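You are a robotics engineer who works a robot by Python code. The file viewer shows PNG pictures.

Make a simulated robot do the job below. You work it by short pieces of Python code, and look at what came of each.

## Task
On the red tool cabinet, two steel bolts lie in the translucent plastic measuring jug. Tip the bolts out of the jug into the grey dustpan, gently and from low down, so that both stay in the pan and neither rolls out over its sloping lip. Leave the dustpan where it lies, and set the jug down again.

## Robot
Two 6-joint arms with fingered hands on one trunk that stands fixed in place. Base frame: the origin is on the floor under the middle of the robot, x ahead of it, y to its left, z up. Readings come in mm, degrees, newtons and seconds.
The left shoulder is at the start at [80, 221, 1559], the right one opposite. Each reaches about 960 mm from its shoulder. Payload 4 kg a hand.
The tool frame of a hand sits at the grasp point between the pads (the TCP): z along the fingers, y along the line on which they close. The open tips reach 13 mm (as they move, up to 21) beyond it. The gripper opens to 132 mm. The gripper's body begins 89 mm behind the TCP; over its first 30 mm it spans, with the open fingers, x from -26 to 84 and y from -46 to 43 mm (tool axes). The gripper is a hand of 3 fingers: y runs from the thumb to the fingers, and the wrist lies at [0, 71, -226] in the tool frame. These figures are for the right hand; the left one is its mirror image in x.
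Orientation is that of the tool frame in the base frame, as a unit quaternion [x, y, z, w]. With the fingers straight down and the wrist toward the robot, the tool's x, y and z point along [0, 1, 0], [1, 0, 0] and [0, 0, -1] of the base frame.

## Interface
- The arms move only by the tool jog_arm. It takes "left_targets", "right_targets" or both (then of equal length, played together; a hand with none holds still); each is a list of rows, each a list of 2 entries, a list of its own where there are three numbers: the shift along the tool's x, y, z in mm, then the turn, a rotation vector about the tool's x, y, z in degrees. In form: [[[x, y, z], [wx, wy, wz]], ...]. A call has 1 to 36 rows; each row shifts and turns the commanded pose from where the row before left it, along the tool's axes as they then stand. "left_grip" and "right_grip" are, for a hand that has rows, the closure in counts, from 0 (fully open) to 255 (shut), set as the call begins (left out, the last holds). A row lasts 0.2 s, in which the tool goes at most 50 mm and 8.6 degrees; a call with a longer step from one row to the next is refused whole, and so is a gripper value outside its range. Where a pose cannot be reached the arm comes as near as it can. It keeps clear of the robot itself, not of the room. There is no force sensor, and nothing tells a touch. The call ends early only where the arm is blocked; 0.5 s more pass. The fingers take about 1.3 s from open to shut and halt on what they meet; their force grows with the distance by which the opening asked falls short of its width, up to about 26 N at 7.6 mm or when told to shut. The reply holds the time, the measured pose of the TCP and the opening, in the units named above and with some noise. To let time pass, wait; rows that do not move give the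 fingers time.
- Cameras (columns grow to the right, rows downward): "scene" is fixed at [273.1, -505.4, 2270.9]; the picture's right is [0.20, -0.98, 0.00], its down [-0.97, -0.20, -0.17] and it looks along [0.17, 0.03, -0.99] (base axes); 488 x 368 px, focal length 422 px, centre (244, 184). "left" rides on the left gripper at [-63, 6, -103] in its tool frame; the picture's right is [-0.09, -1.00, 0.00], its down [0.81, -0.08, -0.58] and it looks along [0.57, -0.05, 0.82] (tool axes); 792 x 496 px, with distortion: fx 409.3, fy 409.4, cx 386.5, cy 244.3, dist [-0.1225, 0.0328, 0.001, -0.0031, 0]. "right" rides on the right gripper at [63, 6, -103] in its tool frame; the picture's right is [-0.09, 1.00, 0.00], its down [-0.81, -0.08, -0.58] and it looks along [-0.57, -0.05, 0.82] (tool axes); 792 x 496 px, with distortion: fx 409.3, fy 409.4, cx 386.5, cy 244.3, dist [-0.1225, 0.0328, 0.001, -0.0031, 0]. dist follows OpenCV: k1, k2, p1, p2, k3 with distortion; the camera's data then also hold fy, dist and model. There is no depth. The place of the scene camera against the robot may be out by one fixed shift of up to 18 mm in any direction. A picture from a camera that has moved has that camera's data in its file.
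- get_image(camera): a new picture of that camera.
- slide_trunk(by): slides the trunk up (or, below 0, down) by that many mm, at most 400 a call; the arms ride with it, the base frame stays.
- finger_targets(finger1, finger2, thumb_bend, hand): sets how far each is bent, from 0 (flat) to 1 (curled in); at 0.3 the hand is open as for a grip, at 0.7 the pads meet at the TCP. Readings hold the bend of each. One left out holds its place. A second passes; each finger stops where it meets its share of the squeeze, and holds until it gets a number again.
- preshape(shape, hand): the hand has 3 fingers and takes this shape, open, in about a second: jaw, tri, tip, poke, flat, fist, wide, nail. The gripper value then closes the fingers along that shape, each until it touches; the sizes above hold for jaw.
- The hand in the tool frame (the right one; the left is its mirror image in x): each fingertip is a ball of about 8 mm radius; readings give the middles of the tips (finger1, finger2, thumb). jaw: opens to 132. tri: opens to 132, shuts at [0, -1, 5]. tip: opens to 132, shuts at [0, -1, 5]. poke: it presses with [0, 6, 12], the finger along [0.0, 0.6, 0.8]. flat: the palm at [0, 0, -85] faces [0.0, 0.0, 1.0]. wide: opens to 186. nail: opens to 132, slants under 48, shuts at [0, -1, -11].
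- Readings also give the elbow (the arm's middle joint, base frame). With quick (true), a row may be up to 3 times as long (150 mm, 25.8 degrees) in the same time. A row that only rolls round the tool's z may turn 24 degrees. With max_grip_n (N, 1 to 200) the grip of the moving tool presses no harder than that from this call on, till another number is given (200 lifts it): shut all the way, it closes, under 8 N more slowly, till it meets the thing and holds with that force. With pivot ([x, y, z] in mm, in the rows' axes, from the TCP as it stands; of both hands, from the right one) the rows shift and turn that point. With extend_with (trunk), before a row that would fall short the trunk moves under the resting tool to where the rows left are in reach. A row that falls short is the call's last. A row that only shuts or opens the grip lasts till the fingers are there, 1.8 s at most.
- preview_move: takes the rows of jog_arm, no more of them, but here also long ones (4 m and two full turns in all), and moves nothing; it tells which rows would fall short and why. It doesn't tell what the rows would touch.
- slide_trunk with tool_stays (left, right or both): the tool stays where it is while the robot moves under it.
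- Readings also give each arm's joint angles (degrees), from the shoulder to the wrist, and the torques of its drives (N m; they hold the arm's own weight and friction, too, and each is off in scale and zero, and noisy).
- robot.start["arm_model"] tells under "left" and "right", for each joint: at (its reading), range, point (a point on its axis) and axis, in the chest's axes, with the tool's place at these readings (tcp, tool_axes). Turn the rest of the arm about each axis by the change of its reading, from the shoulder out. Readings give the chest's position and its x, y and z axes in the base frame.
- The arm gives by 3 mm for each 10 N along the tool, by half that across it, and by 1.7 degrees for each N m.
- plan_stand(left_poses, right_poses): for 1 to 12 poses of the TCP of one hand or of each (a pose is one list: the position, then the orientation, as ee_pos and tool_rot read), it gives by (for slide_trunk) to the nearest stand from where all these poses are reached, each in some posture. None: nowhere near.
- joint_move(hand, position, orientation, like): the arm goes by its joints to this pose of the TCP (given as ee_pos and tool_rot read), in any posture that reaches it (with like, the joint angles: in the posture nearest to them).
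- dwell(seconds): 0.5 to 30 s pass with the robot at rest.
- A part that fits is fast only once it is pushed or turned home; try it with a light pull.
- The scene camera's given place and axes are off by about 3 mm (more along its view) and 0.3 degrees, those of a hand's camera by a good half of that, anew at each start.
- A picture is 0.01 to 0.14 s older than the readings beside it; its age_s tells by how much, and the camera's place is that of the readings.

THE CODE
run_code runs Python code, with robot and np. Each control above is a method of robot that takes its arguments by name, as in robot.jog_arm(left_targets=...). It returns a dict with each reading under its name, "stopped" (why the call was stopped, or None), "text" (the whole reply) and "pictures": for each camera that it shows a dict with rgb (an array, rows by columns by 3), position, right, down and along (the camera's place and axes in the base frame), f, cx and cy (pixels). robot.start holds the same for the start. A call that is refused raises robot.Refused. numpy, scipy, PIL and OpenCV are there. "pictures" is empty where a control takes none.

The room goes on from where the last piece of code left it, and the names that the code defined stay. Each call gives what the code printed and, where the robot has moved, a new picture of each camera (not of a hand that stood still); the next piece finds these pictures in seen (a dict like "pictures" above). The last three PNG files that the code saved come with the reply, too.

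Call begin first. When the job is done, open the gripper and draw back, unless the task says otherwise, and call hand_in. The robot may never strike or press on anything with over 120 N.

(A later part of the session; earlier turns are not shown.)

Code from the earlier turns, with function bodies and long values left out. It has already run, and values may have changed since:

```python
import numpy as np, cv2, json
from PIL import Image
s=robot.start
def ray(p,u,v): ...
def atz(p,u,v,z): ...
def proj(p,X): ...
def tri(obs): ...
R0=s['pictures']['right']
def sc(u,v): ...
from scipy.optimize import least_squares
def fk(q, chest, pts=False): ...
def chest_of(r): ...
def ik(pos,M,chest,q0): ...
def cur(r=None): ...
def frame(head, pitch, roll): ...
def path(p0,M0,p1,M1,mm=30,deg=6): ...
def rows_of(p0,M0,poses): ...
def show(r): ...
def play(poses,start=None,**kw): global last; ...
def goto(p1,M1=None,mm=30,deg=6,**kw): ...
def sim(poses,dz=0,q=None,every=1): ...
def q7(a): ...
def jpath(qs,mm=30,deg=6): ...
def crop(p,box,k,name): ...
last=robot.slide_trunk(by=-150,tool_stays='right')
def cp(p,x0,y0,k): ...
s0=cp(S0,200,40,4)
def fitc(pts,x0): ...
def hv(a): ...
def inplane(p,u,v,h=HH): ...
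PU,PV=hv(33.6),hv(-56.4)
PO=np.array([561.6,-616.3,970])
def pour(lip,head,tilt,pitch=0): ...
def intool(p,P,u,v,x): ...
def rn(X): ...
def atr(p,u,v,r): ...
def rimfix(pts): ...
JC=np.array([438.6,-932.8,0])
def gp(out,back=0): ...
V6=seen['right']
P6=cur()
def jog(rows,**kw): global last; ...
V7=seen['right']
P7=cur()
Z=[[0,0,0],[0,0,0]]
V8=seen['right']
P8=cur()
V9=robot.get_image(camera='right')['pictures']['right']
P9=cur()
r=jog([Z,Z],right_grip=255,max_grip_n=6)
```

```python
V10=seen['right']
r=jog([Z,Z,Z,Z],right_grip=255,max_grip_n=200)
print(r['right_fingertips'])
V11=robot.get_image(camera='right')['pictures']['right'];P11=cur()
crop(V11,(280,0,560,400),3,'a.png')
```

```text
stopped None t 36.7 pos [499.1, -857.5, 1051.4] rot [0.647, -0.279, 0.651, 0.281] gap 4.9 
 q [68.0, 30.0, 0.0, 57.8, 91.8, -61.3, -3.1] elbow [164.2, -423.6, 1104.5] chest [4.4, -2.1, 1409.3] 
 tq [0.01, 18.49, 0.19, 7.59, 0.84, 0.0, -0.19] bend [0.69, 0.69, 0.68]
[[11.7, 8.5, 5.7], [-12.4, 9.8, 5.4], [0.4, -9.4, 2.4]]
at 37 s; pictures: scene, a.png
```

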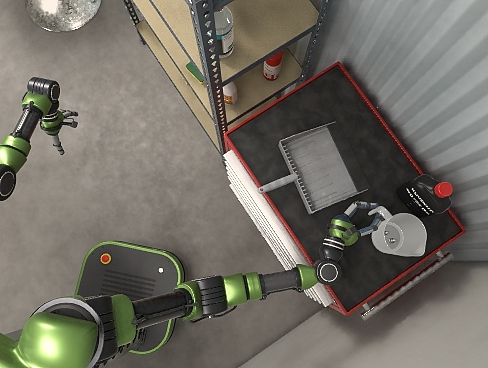

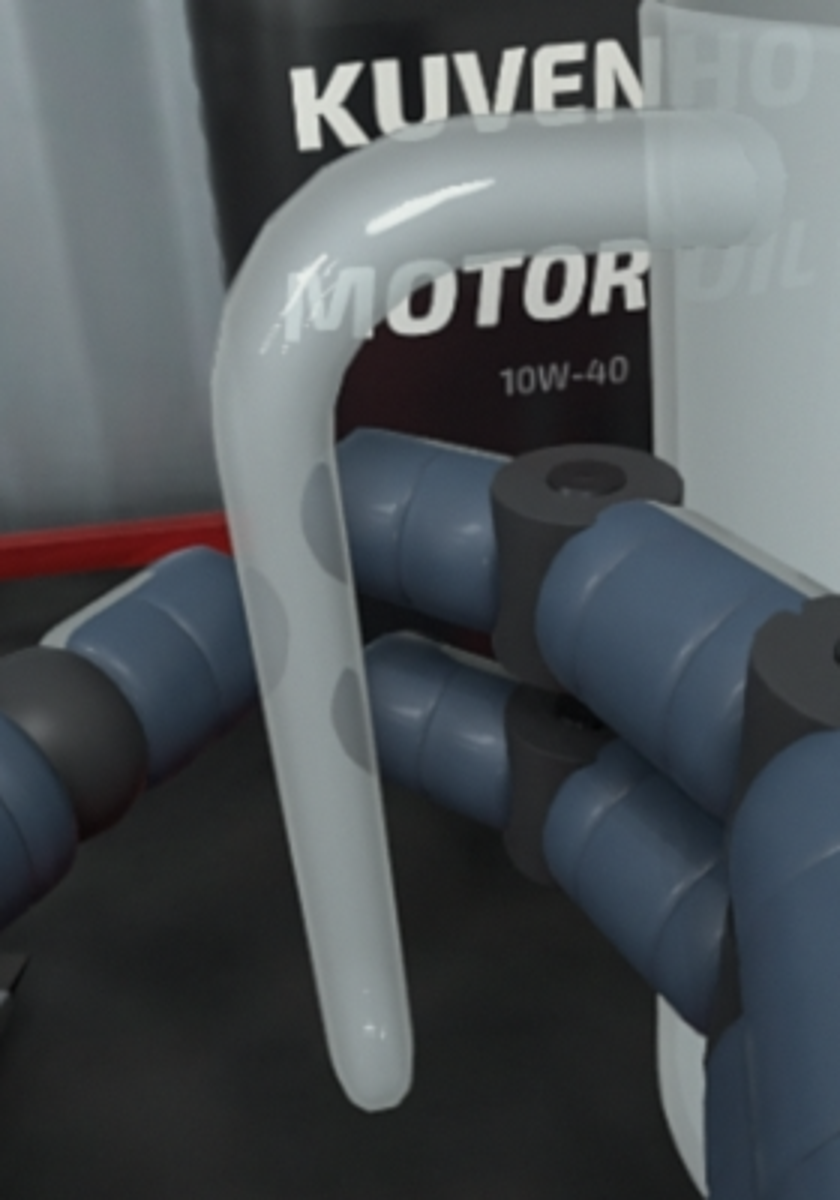

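```python
r=jog([[[2.5,0,0],[0,0,0]]]*6+[Z,Z])
print(r['right_fingertips'])
V12=robot.get_image(camera='right')['pictures']['right'];P12=cur()
crop(V12,(280,0,560,400),3,'a.png')
```

```text
stopped None t 38.4 pos [498.2, -858.1, 1066.1] rot [0.646, -0.283, 0.651, 0.28] gap 5.3 
 q [68.0, 29.5, 0.0, 61.0, 90.4, -61.3, 0.2] elbow [161.6, -423.2, 1103.4] chest [3.2, -2.0, 1409.9] 
 tq [-0.05, 19.6, -0.01, 8.55, 1.11, -0.01, -0.51] bend [0.69, 0.7, 0.68]
[[11.8, 10.2, 4.9], [-11.4, 9.2, 5.2], [0.4, -9.4, 2.4]]
at 38 s; pictures: scene, right, a.png
```

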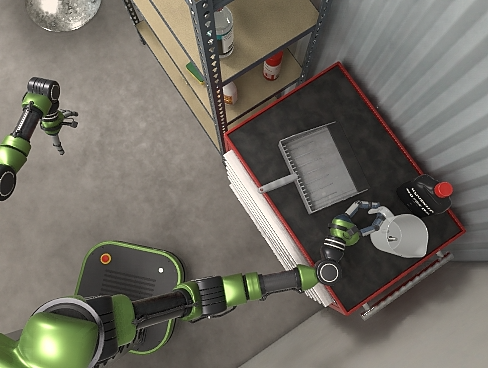

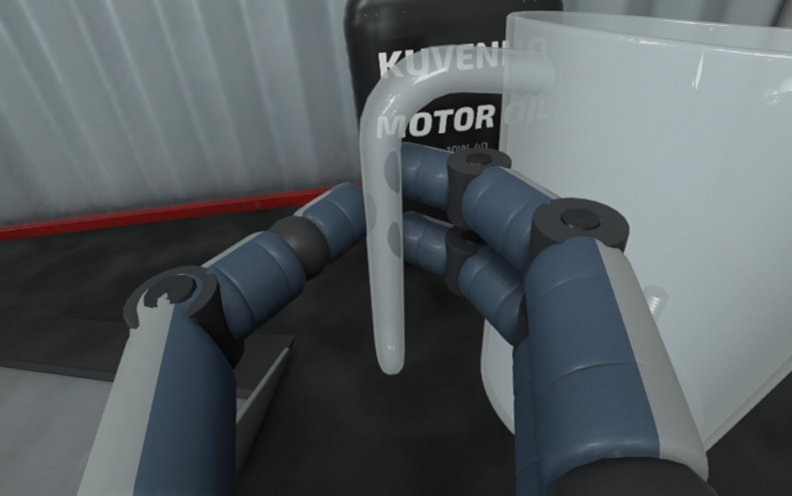

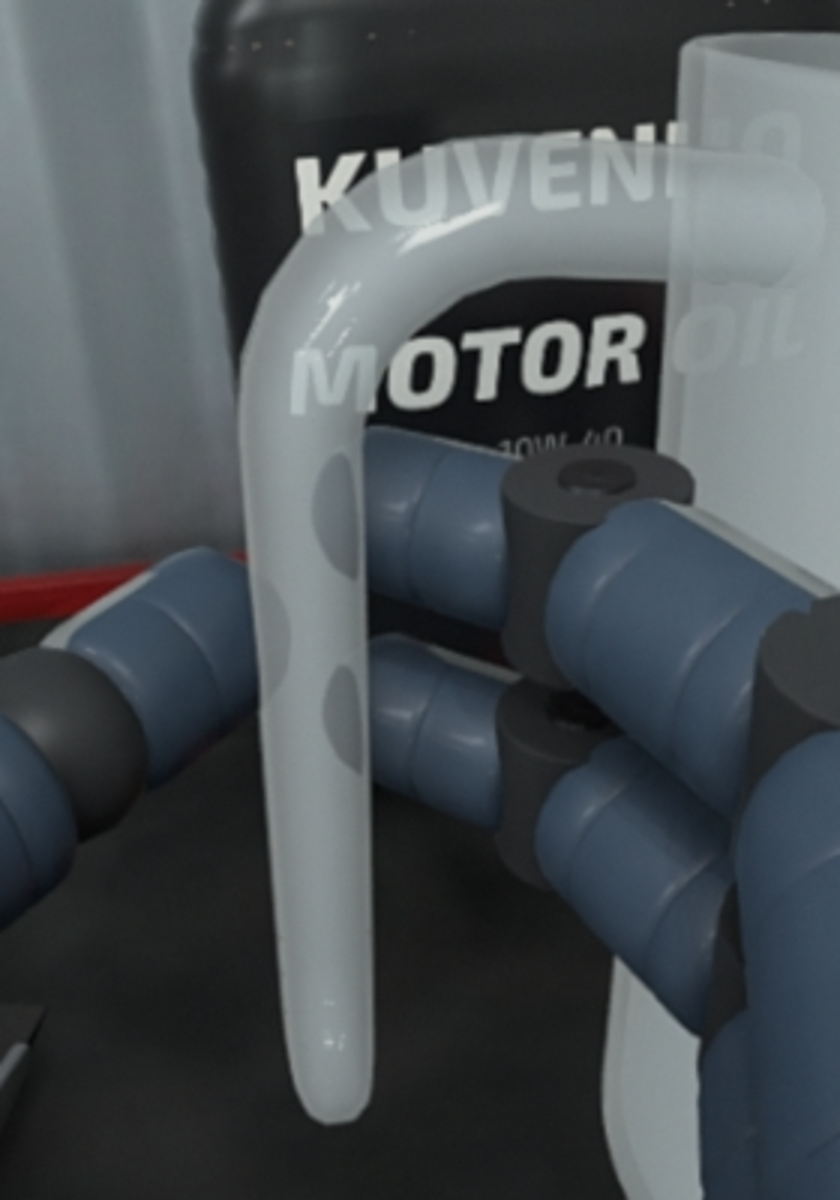

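```python
r=jog([[[2.5,0,0],[0,0,0]]]*6+[Z,Z])
print(r['right_fingertips'])
V13=robot.get_image(camera='right')['pictures']['right'];P13=cur()
crop(V13,(280,0,560,400),3,'a.png')
```

```text
stopped None t 40.1 pos [498.6, -856.1, 1083.0] rot [0.647, -0.279, 0.651, 0.281] gap 2.5 
 q [67.9, 29.1, 0.0, 64.3, 88.6, -61.2, 3.4] elbow [160.8, -420.8, 1103.9] chest [3.2, -2.0, 1409.9] 
 tq [-0.46, 18.31, 0.6, 8.3, 0.95, 0.09, -0.25] bend [0.73, 0.73, 0.8]
[[12.7, 2.5, 2.4], [-12.6, 1.8, 1.6], [0.3, -0.4, -1.8]]
at 40 s; pictures: scene, right, a.png
```

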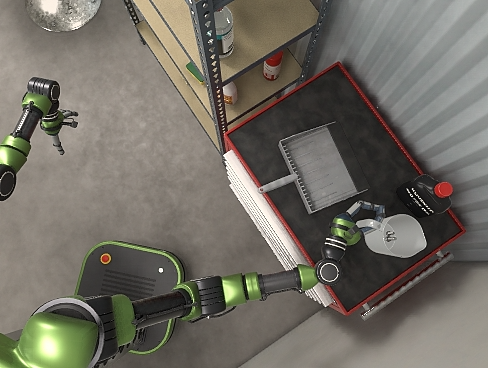

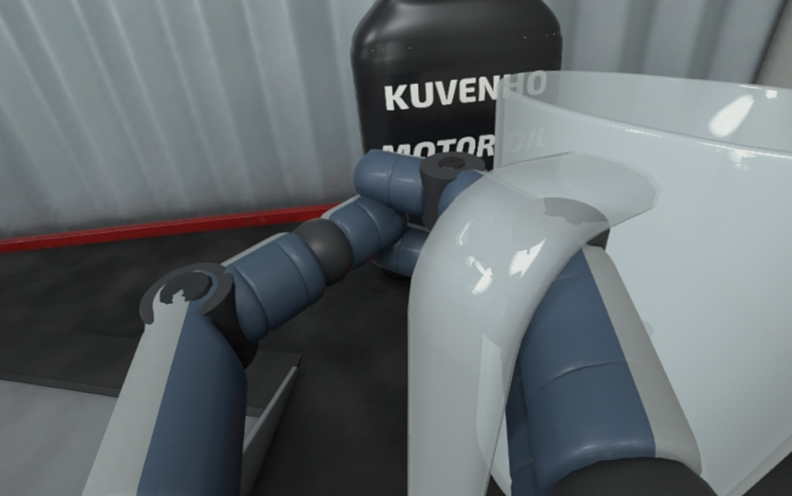

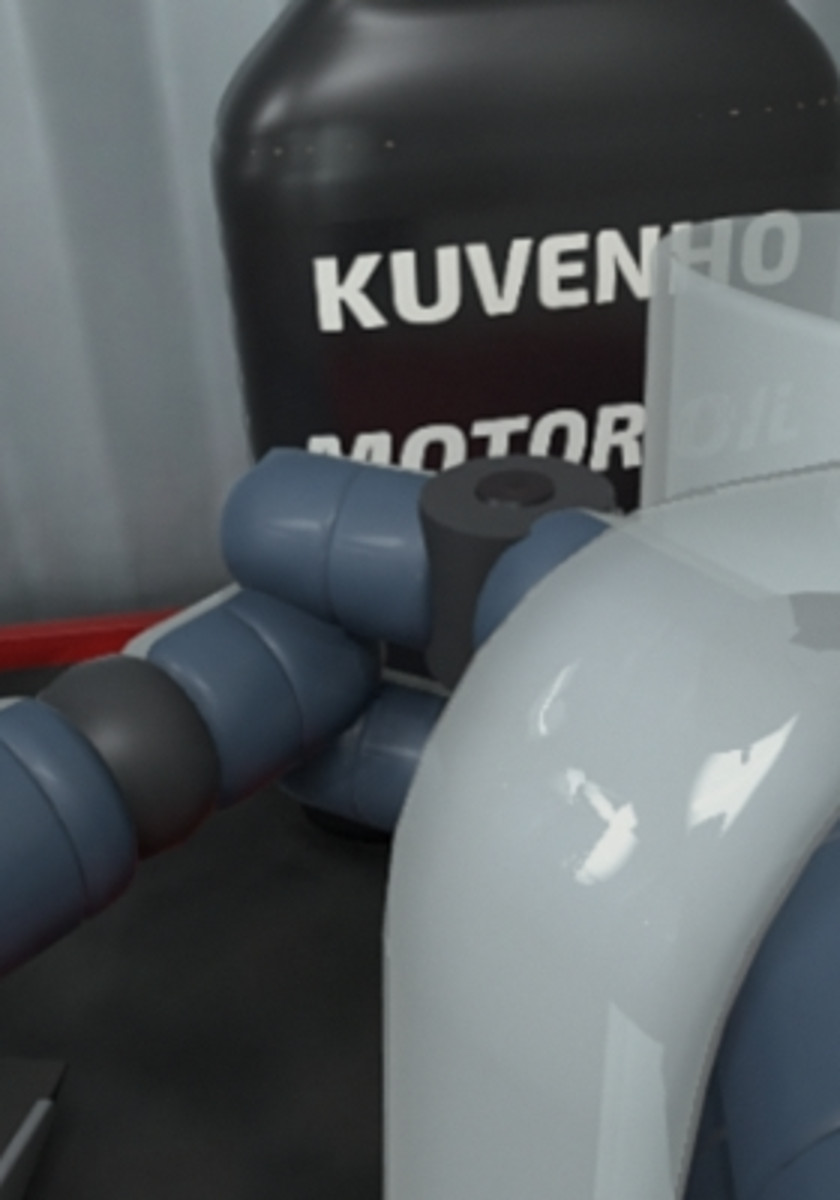

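```python
S=robot.get_image(camera='scene')['pictures']['scene']
crop(S,(310,170,460,290),8,'a.png')
```

```text
at 40 s; pictures: a.png
```

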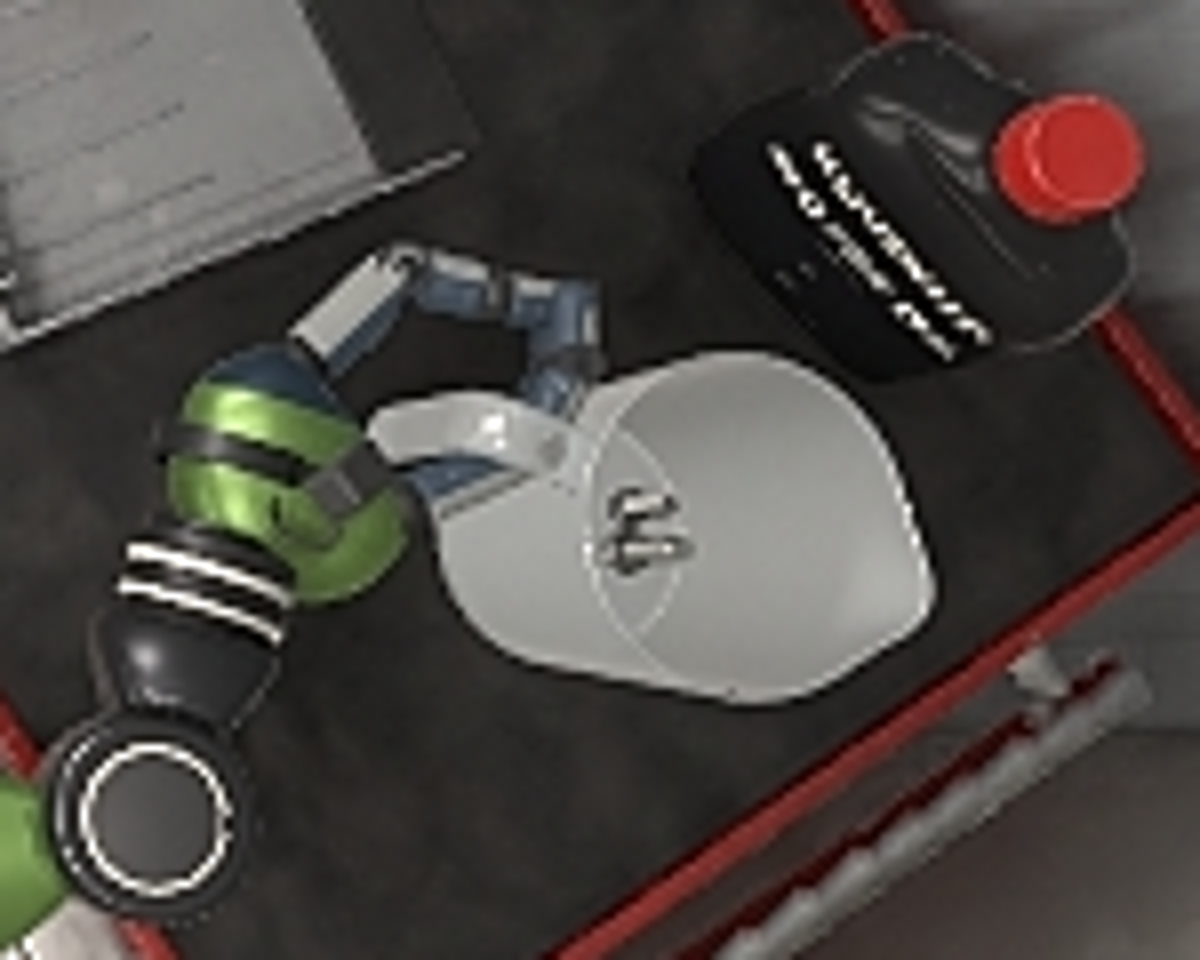

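```python
r=jog([[[-2.5,0,0],[0,0,0]]]*14+[Z,Z])
S=robot.get_image(camera='scene')['pictures']['scene']
crop(S,(310,170,460,290),8,'a.png')
```

```text
stopped None t 43.5 pos [497.7, -857.4, 1047.1] rot [0.648, -0.279, 0.651, 0.281] gap 0.0 
 q [68.0, 30.1, 0.0, 56.8, 92.1, -61.4, -4.1] elbow [164.3, -424.8, 1106.0] chest [3.1, -1.7, 1409.9] 
 tq [-0.37, 18.26, 0.26, 7.12, 0.84, -0.04, -0.18] bend [0.73, 0.73, 0.75]
at 44 s; pictures: scene, right, a.png
```

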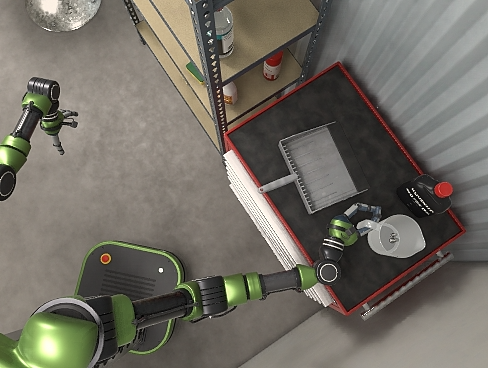

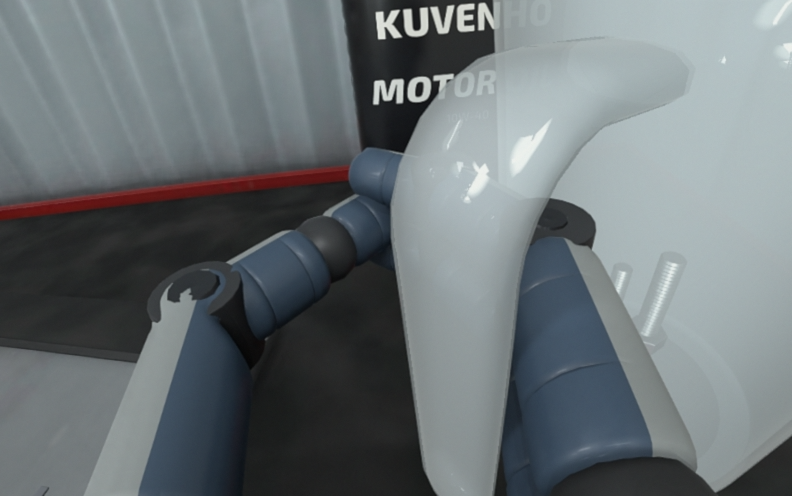

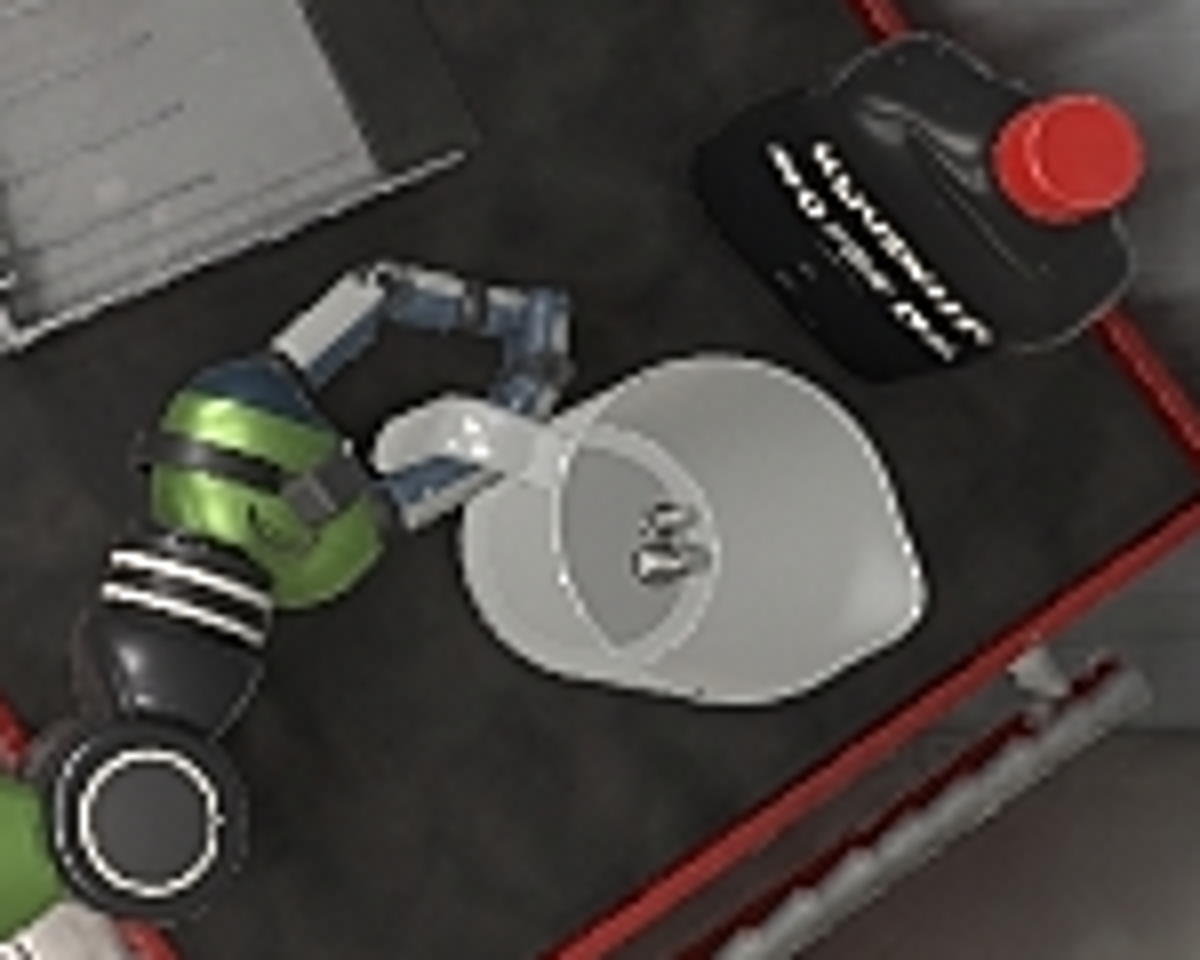

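```python
V14=seen['right'];P14=cur();print(last['right_fingertips'])
s8=cp(S,310,170,8)
def circ(X):
    X=np.array(X);return least_squares(lambda x:np.hypot(X[:,0]-x[0],X[:,1]-x[1])-x[2],[X[:,0].mean(),X[:,1].mean(),58]).x
c0=circ([atz(*s0(*q),1106.5) for q in [(738,780),(750,735),(790,702),(830,697),(875,715),(903,760),(750,825),(790,856)]])
c1=circ([atz(*s8(*q),1106.5) for q in [(556,520),(580,425),(650,368),(720,356),(810,385),(870,460),(580,615),(650,680),(740,701)]])
SOFF=np.r_[JC[:2]-c0[:2],0];print(c0,c1,SOFF)
J2=np.r_[c1[:2],0]+SOFF;print('J2',J2)
for n,q,z in [('spout',(922,605),1106.5),('root',(545,450),1098),('bend',(455,422),1090),('tip',(385,455),992)]:
    X=atz(*s8(*q),z)+SOFF-J2;print(n,np.hypot(*X[:2]),np.degrees(np.arctan2(X[1],X[0])))
print('in tool',P14[1].T@(J2+[0,0,1047]-P14[0]))
for V,P,g,dip,pip,td,tp in [(V14,P14,0,None,(547,214),(327,247),(192,286)),(V11,P11,3,(476,159),(578,216),(296,244),(172,289)),(V9,P9,20.7,(506,158),(609,220),(272,248),(148,295)),(V7,P7,40.5,(543,158),(646,223),(240,254),(113,305)),(R0,cur(s),132,(659,160),(697,235),(139,262),(85,318))]:
    print(g,None if dip is None else intool(V,P,*dip,21),intool(V,P,*pip,23),intool(V,P,*td,0),intool(V,P,*tp,12))
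```

```text
[[12.0, -0.8, 2.6], [-12.5, 0.1, 2.4], [-0.3, -0.2, 0.4]]
[ 421.95 -927.45   58.31] [ 417.22 -912.78   58.44] [16.65 -5.35  0.  ]
J2 [ 433.87 -918.13    0.  ]
spout 71.63291807534748 -100.1426952859349
root 62.87245717982 76.08572232353778
bend 93.04561723065733 77.84857422126991
tip 90.11139312384168 80.08266025519119
in tool [-0.18 88.11  0.33]
0 None [ 23.    31.08 -37.61] [  0.   -16.93  -9.6 ] [ 12.   -40.3  -37.44]
3 [21.   24.7  -4.47] [ 23.    37.99 -38.01] [  0.   -26.71  -5.93] [ 12.   -46.05 -37.34]
20.7 [21.   32.46 -4.8 ] [ 23.    43.39 -39.81] [  0.   -33.51  -7.07] [ 12.   -50.83 -39.04]
40.5 [21.   41.07 -8.1 ] [ 23.    48.84 -42.8 ] [  0.   -42.    -9.61] [ 12.   -56.99 -42.1 ]
132 [ 21.    67.74 -15.02] [ 23.    54.68 -49.17] [  0.   -74.21 -11.45] [ 12.   -61.97 -47.37]
at 44 s; pictures: none, as the robot has not moved
```

```python
GT=[0,3,20.7,40.5,132]
FG=dict(tip=[(0,2.5),(9,5),(18.3,5),(28,5),(74,5)],dip=[(17.5,-5),(24.7,-5),(32.5,-6),(41,-8),(67.7,-15)],pip=[(31,-38),(38,-38.5),(43.4,-40),(48.8,-43),(55,-49)])
TH=dict(tip=[(0,0.5),(-9.4,3),(-18.8,4.5),(-29,4.5),(-75,4)],dip=[(-17,-9),(-26.7,-6),(-33.5,-7),(-42,-9.6),(-74,-11.5)],pip=[(-40,-37.5),(-46,-37.5),(-51,-39),(-57,-42),(-62,-47)])
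def chain(D,g,base):
    P=[np.array([np.interp(g,GT,[a[i] for a in D[k]]) for i in (0,1)]) for k in ('tip','dip','pip')]+[np.array(base,float)]
    out=[];rad=[8,8.5,9.5,11]
    for i in range(3):
        for t in np.linspace(0,1,7): out.append([*(P[i]+(P[i+1]-P[i])*t),rad[i]+(rad[i+1]-rad[i])*t])
    return np.array(out)
def clear2d(p,head,g,J,hh,rb=57):
    C=np.vstack([chain(FG,g,(25,-90)),chain(TH,g,(-28,-90)),[[y,-95,10] for y in (-20,0,20)]])
    W=p[:2]+C[:,:1]*hv(head-90)[:2]+C[:,1:2]*hv(head)[:2]-J[:2]
    cb=np.min(np.hypot(*W.T)-rb-C[:,2])
    a=W@hv(hh)[:2]-96.6;b=np.maximum(np.abs(W@hv(hh-90)[:2])-6,0)
    return cb,np.min(np.hypot(a,b)-5-C[:,2])
H2=79.
print(clear2d(P14[0],-47,0,J2,H2))
# tool pose by polar place about the jug; heading turns 20 deg in all
best=[]
for k,(back,head) in enumerate([(0,-47),(4,-45),(8,-43),(12,-41),(16,-39),(20,-37),(25,-35),(30,-33),(35,-31),(40,-29),(46,-27),(52,-27),(60,-27),(70,-27),(85,-27),(100,-27)]):
    res=[]
    for g in (0,3,10,20,30,40,50):
        for lat in np.arange(-30,30,1.):
            p=P14[0]-back*hv(-30)+lat*hv(-120)
            c=clear2d(p,head,g,J2,H2);res.append((min(c),g,lat,c))
    print(back,head,[(g,)+tuple(np.round(max([x for x in res if x[1]==g])[0:3:2],1).tolist()) for g in (0,3,10,20,30,40,50)])
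```

```text
(np.float64(1.456476257912163), np.float64(-0.3732290705636636))
0 -47 [(0, 0.5, 1.0), (3, -0.9, -4.0), (10, -1.2, -6.0), (20, -1.5, -9.0), (30, -1.8, -12.0), (40, -2.4, -15.0), (50, -3.2, -17.0)]
4 -45 [(0, 1.8, -2.0), (3, 1.4, -7.0), (10, 1.1, -9.0), (20, 0.4, -12.0), (30, -0.2, -15.0), (40, -0.6, -18.0), (50, -1.4, -20.0)]
8 -43 [(0, 3.3, -3.0), (3, 2.8, -9.0), (10, 2.6, -11.0), (20, 2.1, -14.0), (30, 1.7, -17.0), (40, 1.1, -21.0), (50, 0.6, -23.0)]
12 -41 [(0, 5.0, -5.0), (3, 4.4, -11.0), (10, 4.1, -13.0), (20, 3.6, -16.0), (30, 3.5, -20.0), (40, 3.4, -23.0), (50, 2.4, -25.0)]
16 -39 [(0, 6.0, -7.0), (3, 6.1, -13.0), (10, 5.8, -15.0), (20, 5.3, -18.0), (30, 4.9, -21.0), (40, 4.8, -25.0), (50, 4.0, -27.0)]
20 -37 [(0, 7.7, -8.0), (3, 7.0, -14.0), (10, 7.0, -17.0), (20, 7.0, -20.0), (30, 6.7, -23.0), (40, 6.0, -27.0), (50, 5.2, -28.0)]
25 -35 [(0, 8.1, -8.0), (3, 7.9, -15.0), (10, 8.0, -17.0), (20, 7.4, -20.0), (30, 7.0, -24.0), (40, 6.9, -27.0), (50, 6.3, -29.0)]
30 -33 [(0, 6.0, -10.0), (3, 8.0, -14.0), (10, 8.1, -17.0), (20, 7.8, -20.0), (30, 7.5, -24.0), (40, 7.3, -27.0), (50, 6.6, -29.0)]
35 -31 [(0, 2.2, -11.0), (3, 6.9, -12.0), (10, 7.3, -15.0), (20, 7.5, -19.0), (30, 7.7, -23.0), (40, 7.8, -27.0), (50, 7.1, -29.0)]
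40 -29 [(0, -2.2, -12.0), (3, 4.2, -10.0), (10, 5.5, -12.0), (20, 5.6, -16.0), (30, 6.0, -21.0), (40, 6.5, -25.0), (50, 6.9, -28.0)]
46 -27 [(0, -7.3, -11.0), (3, -0.4, -10.0), (10, 2.5, -9.0), (20, 4.1, -13.0), (30, 4.3, -17.0), (40, 5.1, -22.0), (50, 6.0, -26.0)]
52 -27 [(0, -8.1, 18.0), (3, -3.5, -9.0), (10, -0.1, -9.0), (20, 4.0, -10.0), (30, 4.1, -14.0), (40, 5.0, -19.0), (50, 6.0, -23.0)]
60 -27 [(0, -3.4, 18.0), (3, -4.3, -7.0), (10, -0.8, -7.0), (20, 4.3, -7.0), (30, 5.2, -11.0), (40, 5.8, -15.0), (50, 6.9, -19.0)]
70 -27 [(0, 4.5, 17.0), (3, -1.7, 18.0), (10, 0.4, -4.0), (20, 5.3, -4.0), (30, 8.0, -6.0), (40, 8.4, -11.0), (50, 9.4, -14.0)]
85 -27 [(0, 16.1, 16.0), (3, 10.9, 17.0), (10, 9.6, -2.0), (20, 12.7, -3.0), (30, 16.5, -3.0), (40, 17.2, -7.0), (50, 17.5, -11.0)]
100 -27 [(0, 28.7, -30.0), (3, 24.2, 16.0), (10, 23.2, -1.0), (20, 24.9, -2.0), (30, 27.5, -2.0), (40, 28.1, -6.0), (50, 27.9, -11.0)]
at 44 s; pictures: none, as the robot has not moved
```

```python
def ex(back,head,lat): return (P14[0]-back*hv(-30)+lat*hv(-120),frame(head,0,0))
cmd=cur()
def playc(poses,**kw):
    global cmd
    r=play(poses,start=cmd,**kw);cmd=poses[-1];return r
r=playc([ex(*a) for a in [(4,-45,-2),(8,-43,-3),(12,-41,-5),(16,-39,-9),(20,-37,-13)]])
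r=playc([ex(20,-37,-15),ex(20,-37,-18),ex(22,-36,-19)],right_grip=236)
r=playc([ex(23,-36,-21),ex(25,-35,-22)],right_grip=216)
r=playc([ex(25,-35,-24),ex(30,-33,-24)],right_grip=197)
```

```text
stopped None t 45.1 pos [488.4, -834.8, 1046.2] rot [0.671, -0.226, 0.669, 0.226] gap 0.0 
 q [71.1, 30.8, 0.0, 55.8, 91.0, -73.9, -3.7] elbow [154.5, -433.6, 1106.8] chest [3.0, -1.8, 1409.9] 
 tq [0.37, 18.69, -0.04, 6.89, 0.95, -0.15, -0.3] bend [0.73, 0.73, 0.75]
stopped None t 46.1 pos [489.6, -829.7, 1046.9] rot [0.673, -0.221, 0.67, 0.221] gap 8.8 
 q [71.0, 30.3, 0.0, 56.6, 90.8, -74.7, -3.2] elbow [152.9, -430.6, 1107.9] chest [3.0, -1.7, 1409.9] 
 tq [0.04, 18.46, 0.24, 6.89, 0.96, -0.1, -0.19] bend [0.67, 0.67, 0.67]
stopped None t 47.0 pos [489.4, -825.4, 1048.0] rot [0.676, -0.213, 0.672, 0.214] gap 18.4 
 q [71.2, 30.1, 0.0, 57.0, 90.6, -75.9, -2.9] elbow [151.1, -428.6, 1102.1] chest [2.9, -1.8, 1409.9] 
 tq [0.44, 18.43, 0.17, 6.75, 1.09, -0.15, -0.25] bend [0.64, 0.64, 0.64]
stopped None t 48.2 pos [485.4, -821.2, 1046.9] rot [0.677, -0.204, 0.678, 0.201] gap 28.0 
 q [71.9, 30.6, 0.0, 56.0, 91.1, -78.7, -3.4] elbow [151.9, -434.0, 1105.3] chest [3.0, -1.7, 1409.9] 
 tq [0.02, 17.81, 0.34, 6.59, 1.1, -0.19, -0.29] bend [0.61, 0.61, 0.61]
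at 48 s; pictures: scene, right
```

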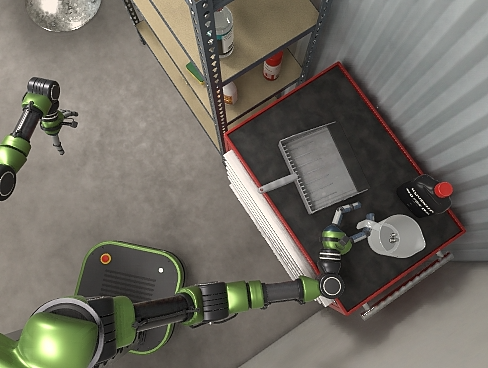

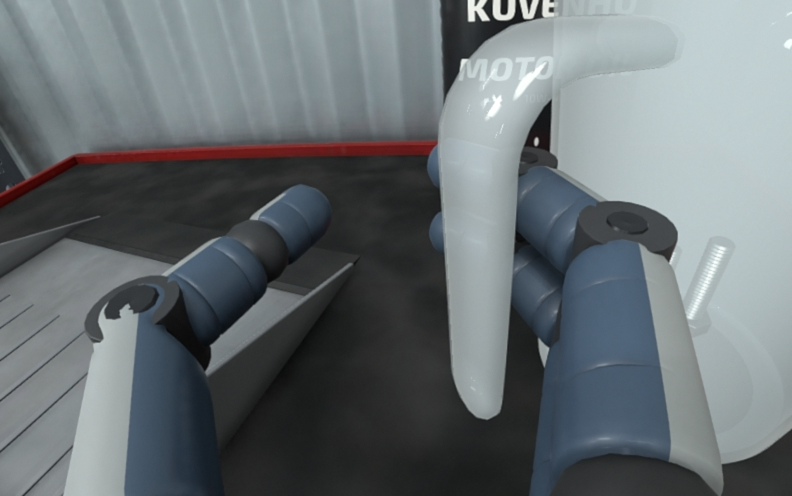

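```python
r=playc([ex(*a) for a in [(35,-31,-23),(40,-29,-21),(46,-27,-17),(52,-27,-14),(60,-27,-11),(70,-27,-7),(85,-27,-4),(100,-27,-3)]])
print(clear2d(cur()[0],-27,30,J2,H2))
```

```text
stopped None t 50.2 pos [414.5, -804.4, 1047.7] rot [0.688, -0.168, 0.687, 0.166] gap 28.0 
 q [79.6, 28.3, 0.0, 59.9, 90.0, -92.4, -1.7] elbow [118.7, -429.8, 1096.5] chest [2.4, -1.6, 1410.5] 
 tq [0.29, 17.14, 0.29, 7.01, 0.97, -0.18, -0.23] bend [0.61, 0.61, 0.61]
(np.float64(28.659222741996295), np.float64(25.141369007791567))
at 50 s; pictures: scene, right
```

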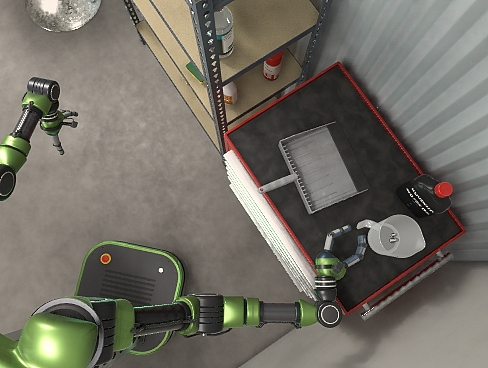

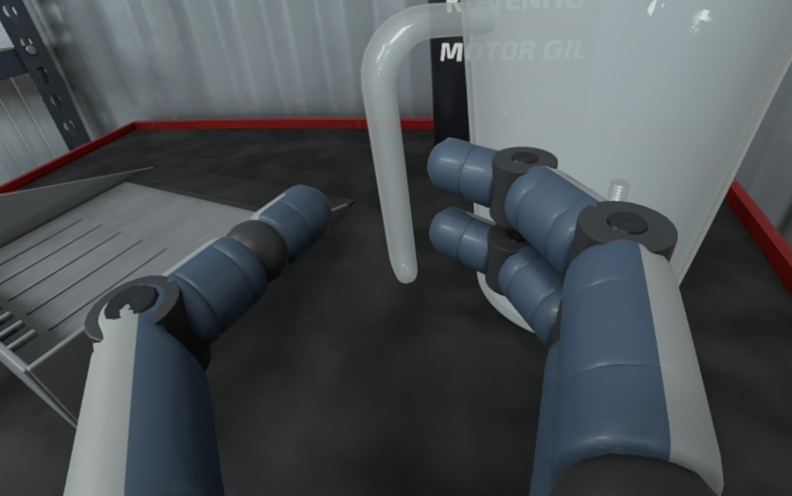

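```python
V15=seen['right']
r=goto([400,-770,1110],frame(-45,0,0))
r=goto([385,-760,1130],frame(-62,0,0),right_grip=0)
W1=robot.get_image(camera='right')['pictures']['right']
r=goto([430,-800,1230],frame(-80,25,0))
W2=robot.get_image(camera='right')['pictures']['right']
def jugmodel(J,hh,z0=962.):
    t=np.radians(np.arange(0,360,6.));P=[]
    rs=59+13*np.clip(1-np.abs((np.degrees(t)-180))/38,0,1)**1.5
    P+=[J+r_*hv(hh+np.degrees(a))+[0,0,1106.5] for a,r_ in zip(t,rs)]
    P+=[J+50*hv(np.degrees(a))+[0,0,z0] for a in t]
    for r_,z in [(60,1094),(70,1094),(80,1094),(91,1088),(97,1076),(96.7,1060),(96.2,1040),(95.6,1020),(95,1000),(94.7,990)]:
        for n in(-11,11):P.append(J+r_*hv(hh)+n*hv(hh+90)+[0,0,z])
    return np.array(P)
def overlay(V,X,name,k=2,box=None):
    im=cv2.resize(V['rgb'],None,fx=k,fy=k,interpolation=cv2.INTER_CUBIC).copy()
    for u,v in proj(V,X):
        if abs(u)<3000 and abs(v)<3000: cv2.circle(im,(int(round((u+.5)*k-.5)),int(round((v+.5)*k-.5))),2,(255,0,255),-1)
    im=Image.fromarray(im)
    if box: im=im.crop([b*k for b in box])
    im.save(name)
overlay(W1,jugmodel(J2,H2),'a.png',3,(230,20,630,380));overlay(W2,jugmodel(J2,H2),'b.png',3,(230,0,630,360))
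```

```text
stopped None t 51.4 pos [399.4, -771.5, 1108.7] rot [0.654, -0.268, 0.654, 0.27] gap 28.1 
 q [76.4, 11.9, 0.0, 94.4, 84.8, -72.5, 16.9] elbow [106.4, -333.2, 1051.7] chest [2.6, -1.3, 1410.5] 
 tq [-0.02, 12.12, 0.23, 7.11, 1.05, 0.36, -0.24] bend [0.61, 0.61, 0.61]
stopped None t 52.6 pos [384.8, -759.3, 1129.8] rot [0.606, -0.367, 0.606, 0.362] gap 131.4 
 q [70.2, 3.9, 0.0, 108.3, 71.5, -51.7, 28.9] elbow [100.4, -281.0, 1038.1] chest [2.5, -1.7, 1408.8] 
 tq [-0.41, 10.11, 0.63, 7.68, 0.67, 0.55, -0.24] bend [0.3, 0.3, 0.3]
stopped None t 54.5 pos [430.4, -799.7, 1231.9] rot [0.646, -0.54, 0.414, 0.347] gap 131.5 
 q [58.1, 27.1, 0.0, 112.3, 21.1, -70.4, 92.2] elbow [190.4, -396.5, 1091.7] chest [2.8, -2.2, 1408.8] 
 tq [-0.92, 16.98, -0.06, 6.57, 0.14, 0.88, -0.15] bend [0.3, 0.3, 0.3]
at 55 s; pictures: scene, right, a.png, b.png
```

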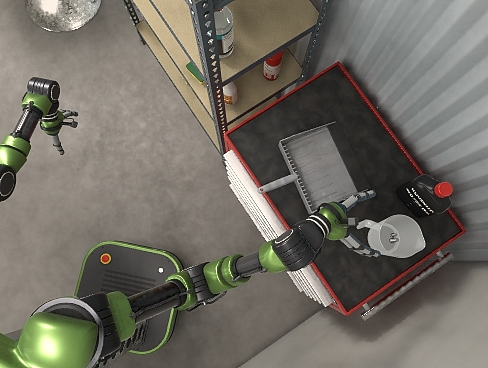

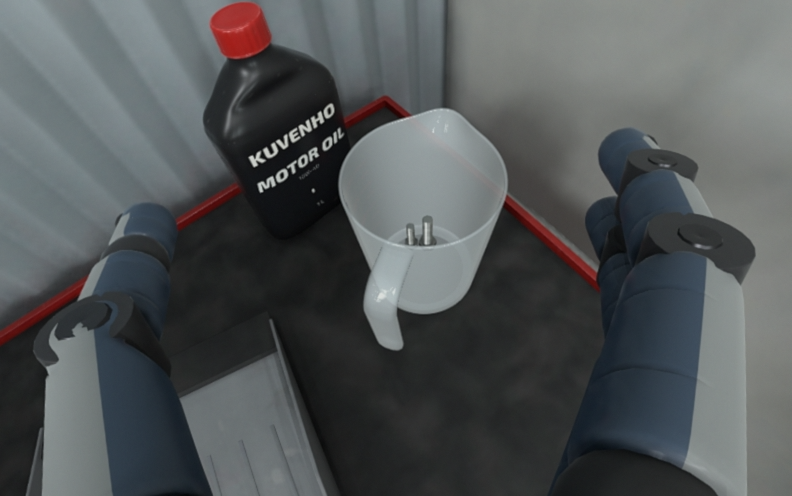

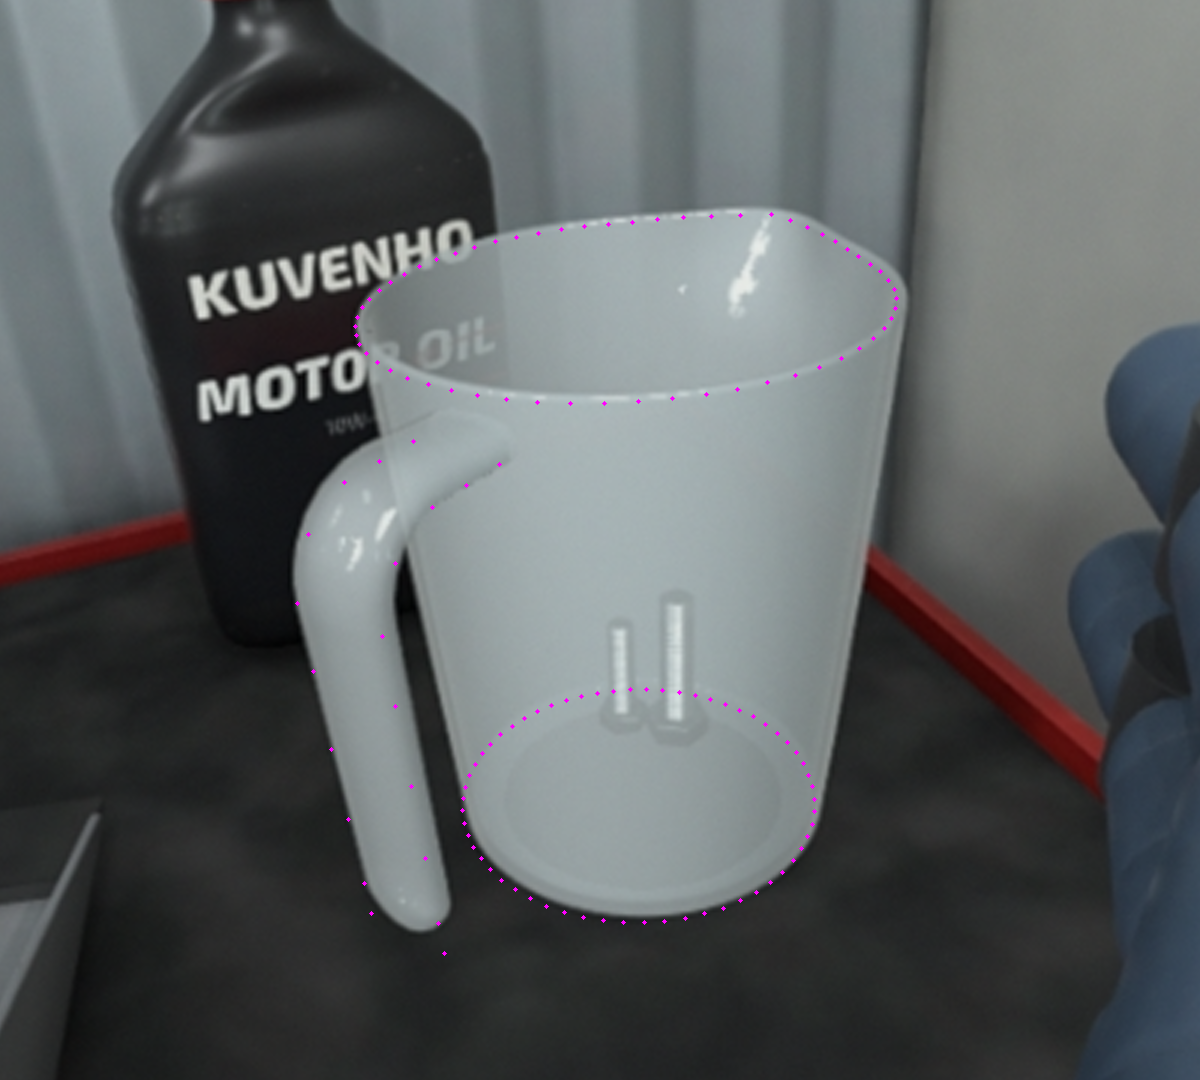

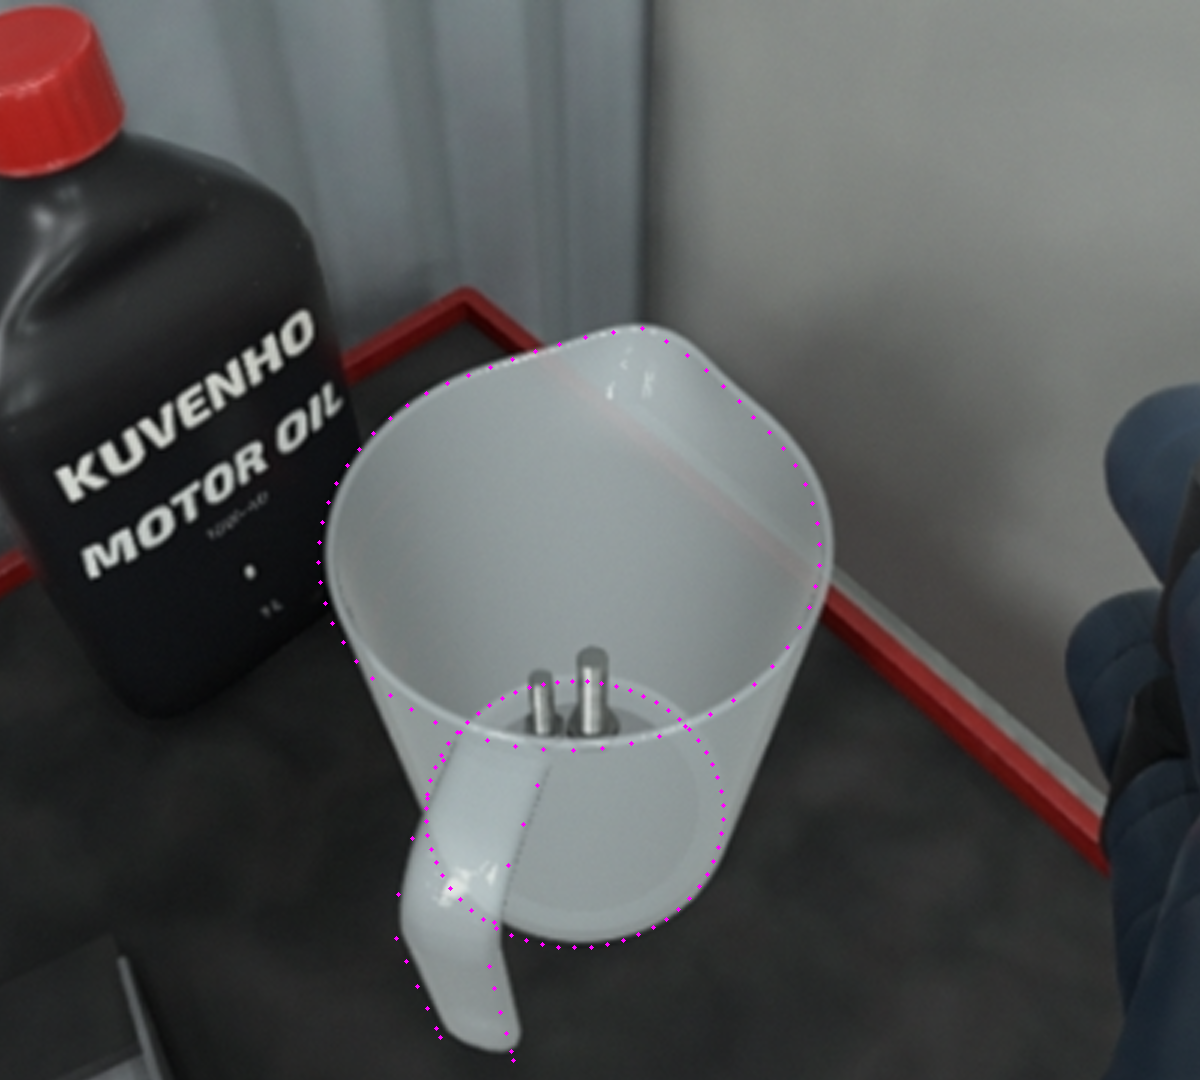

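```python
J2=np.array([432.5,-919.0,0]);H2=79.5
r=goto([550,-620,1190],frame(-57,32,0))
D1=robot.get_image(camera='right')['pictures']['right']
r=goto([490,-540,1140],frame(-50,15,0))
D2=robot.get_image(camera='right')['pictures']['right']
def pw(u,v,z): return np.array([PO[0],PO[1],0])+PU*u+PV*v+[0,0,z]
PM=[pw(u,0,1013.5) for u in np.arange(-119,120,17)]+[pw(u,165,969) for u in np.arange(-119,120,17)]+[pw(sg*119,v,np.interp(v,[55,200],[1013.5,970])) for v in np.arange(0,201,20) for sg in(-1,1)]+[pw(sg*12,v,1016) for v in np.arange(-110,1,10) for sg in(-1,1)]
overlay(D1,PM,'a.png');overlay(D2,PM,'b.png')
```

```text
stopped None t 56.8 pos [550.2, -618.8, 1190.8] rot [0.768, -0.421, 0.425, 0.231] gap 131.5 
 q [42.1, 20.1, 0.0, 120.9, 27.3, -79.2, 93.6] elbow [200.8, -332.6, 1070.7] chest [4.5, -1.2, 1409.3] 
 tq [0.81, 14.26, 0.84, 5.94, 0.38, 0.87, -0.29] bend [0.3, 0.3, 0.3]
stopped None t 59.0 pos [490.2, -539.5, 1138.5] rot [0.72, -0.335, 0.55, 0.259] gap 131.5 
 q [42.8, -7.6, 0.0, 132.6, 40.7, -56.3, 66.7] elbow [68.7, -213.7, 1031.4] chest [4.5, -0.5, 1409.3] 
 tq [0.58, 5.89, 0.22, 6.99, 0.52, 0.97, -0.26] bend [0.3, 0.3, 0.3]
at 59 s; pictures: scene, right, a.png, b.png
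```

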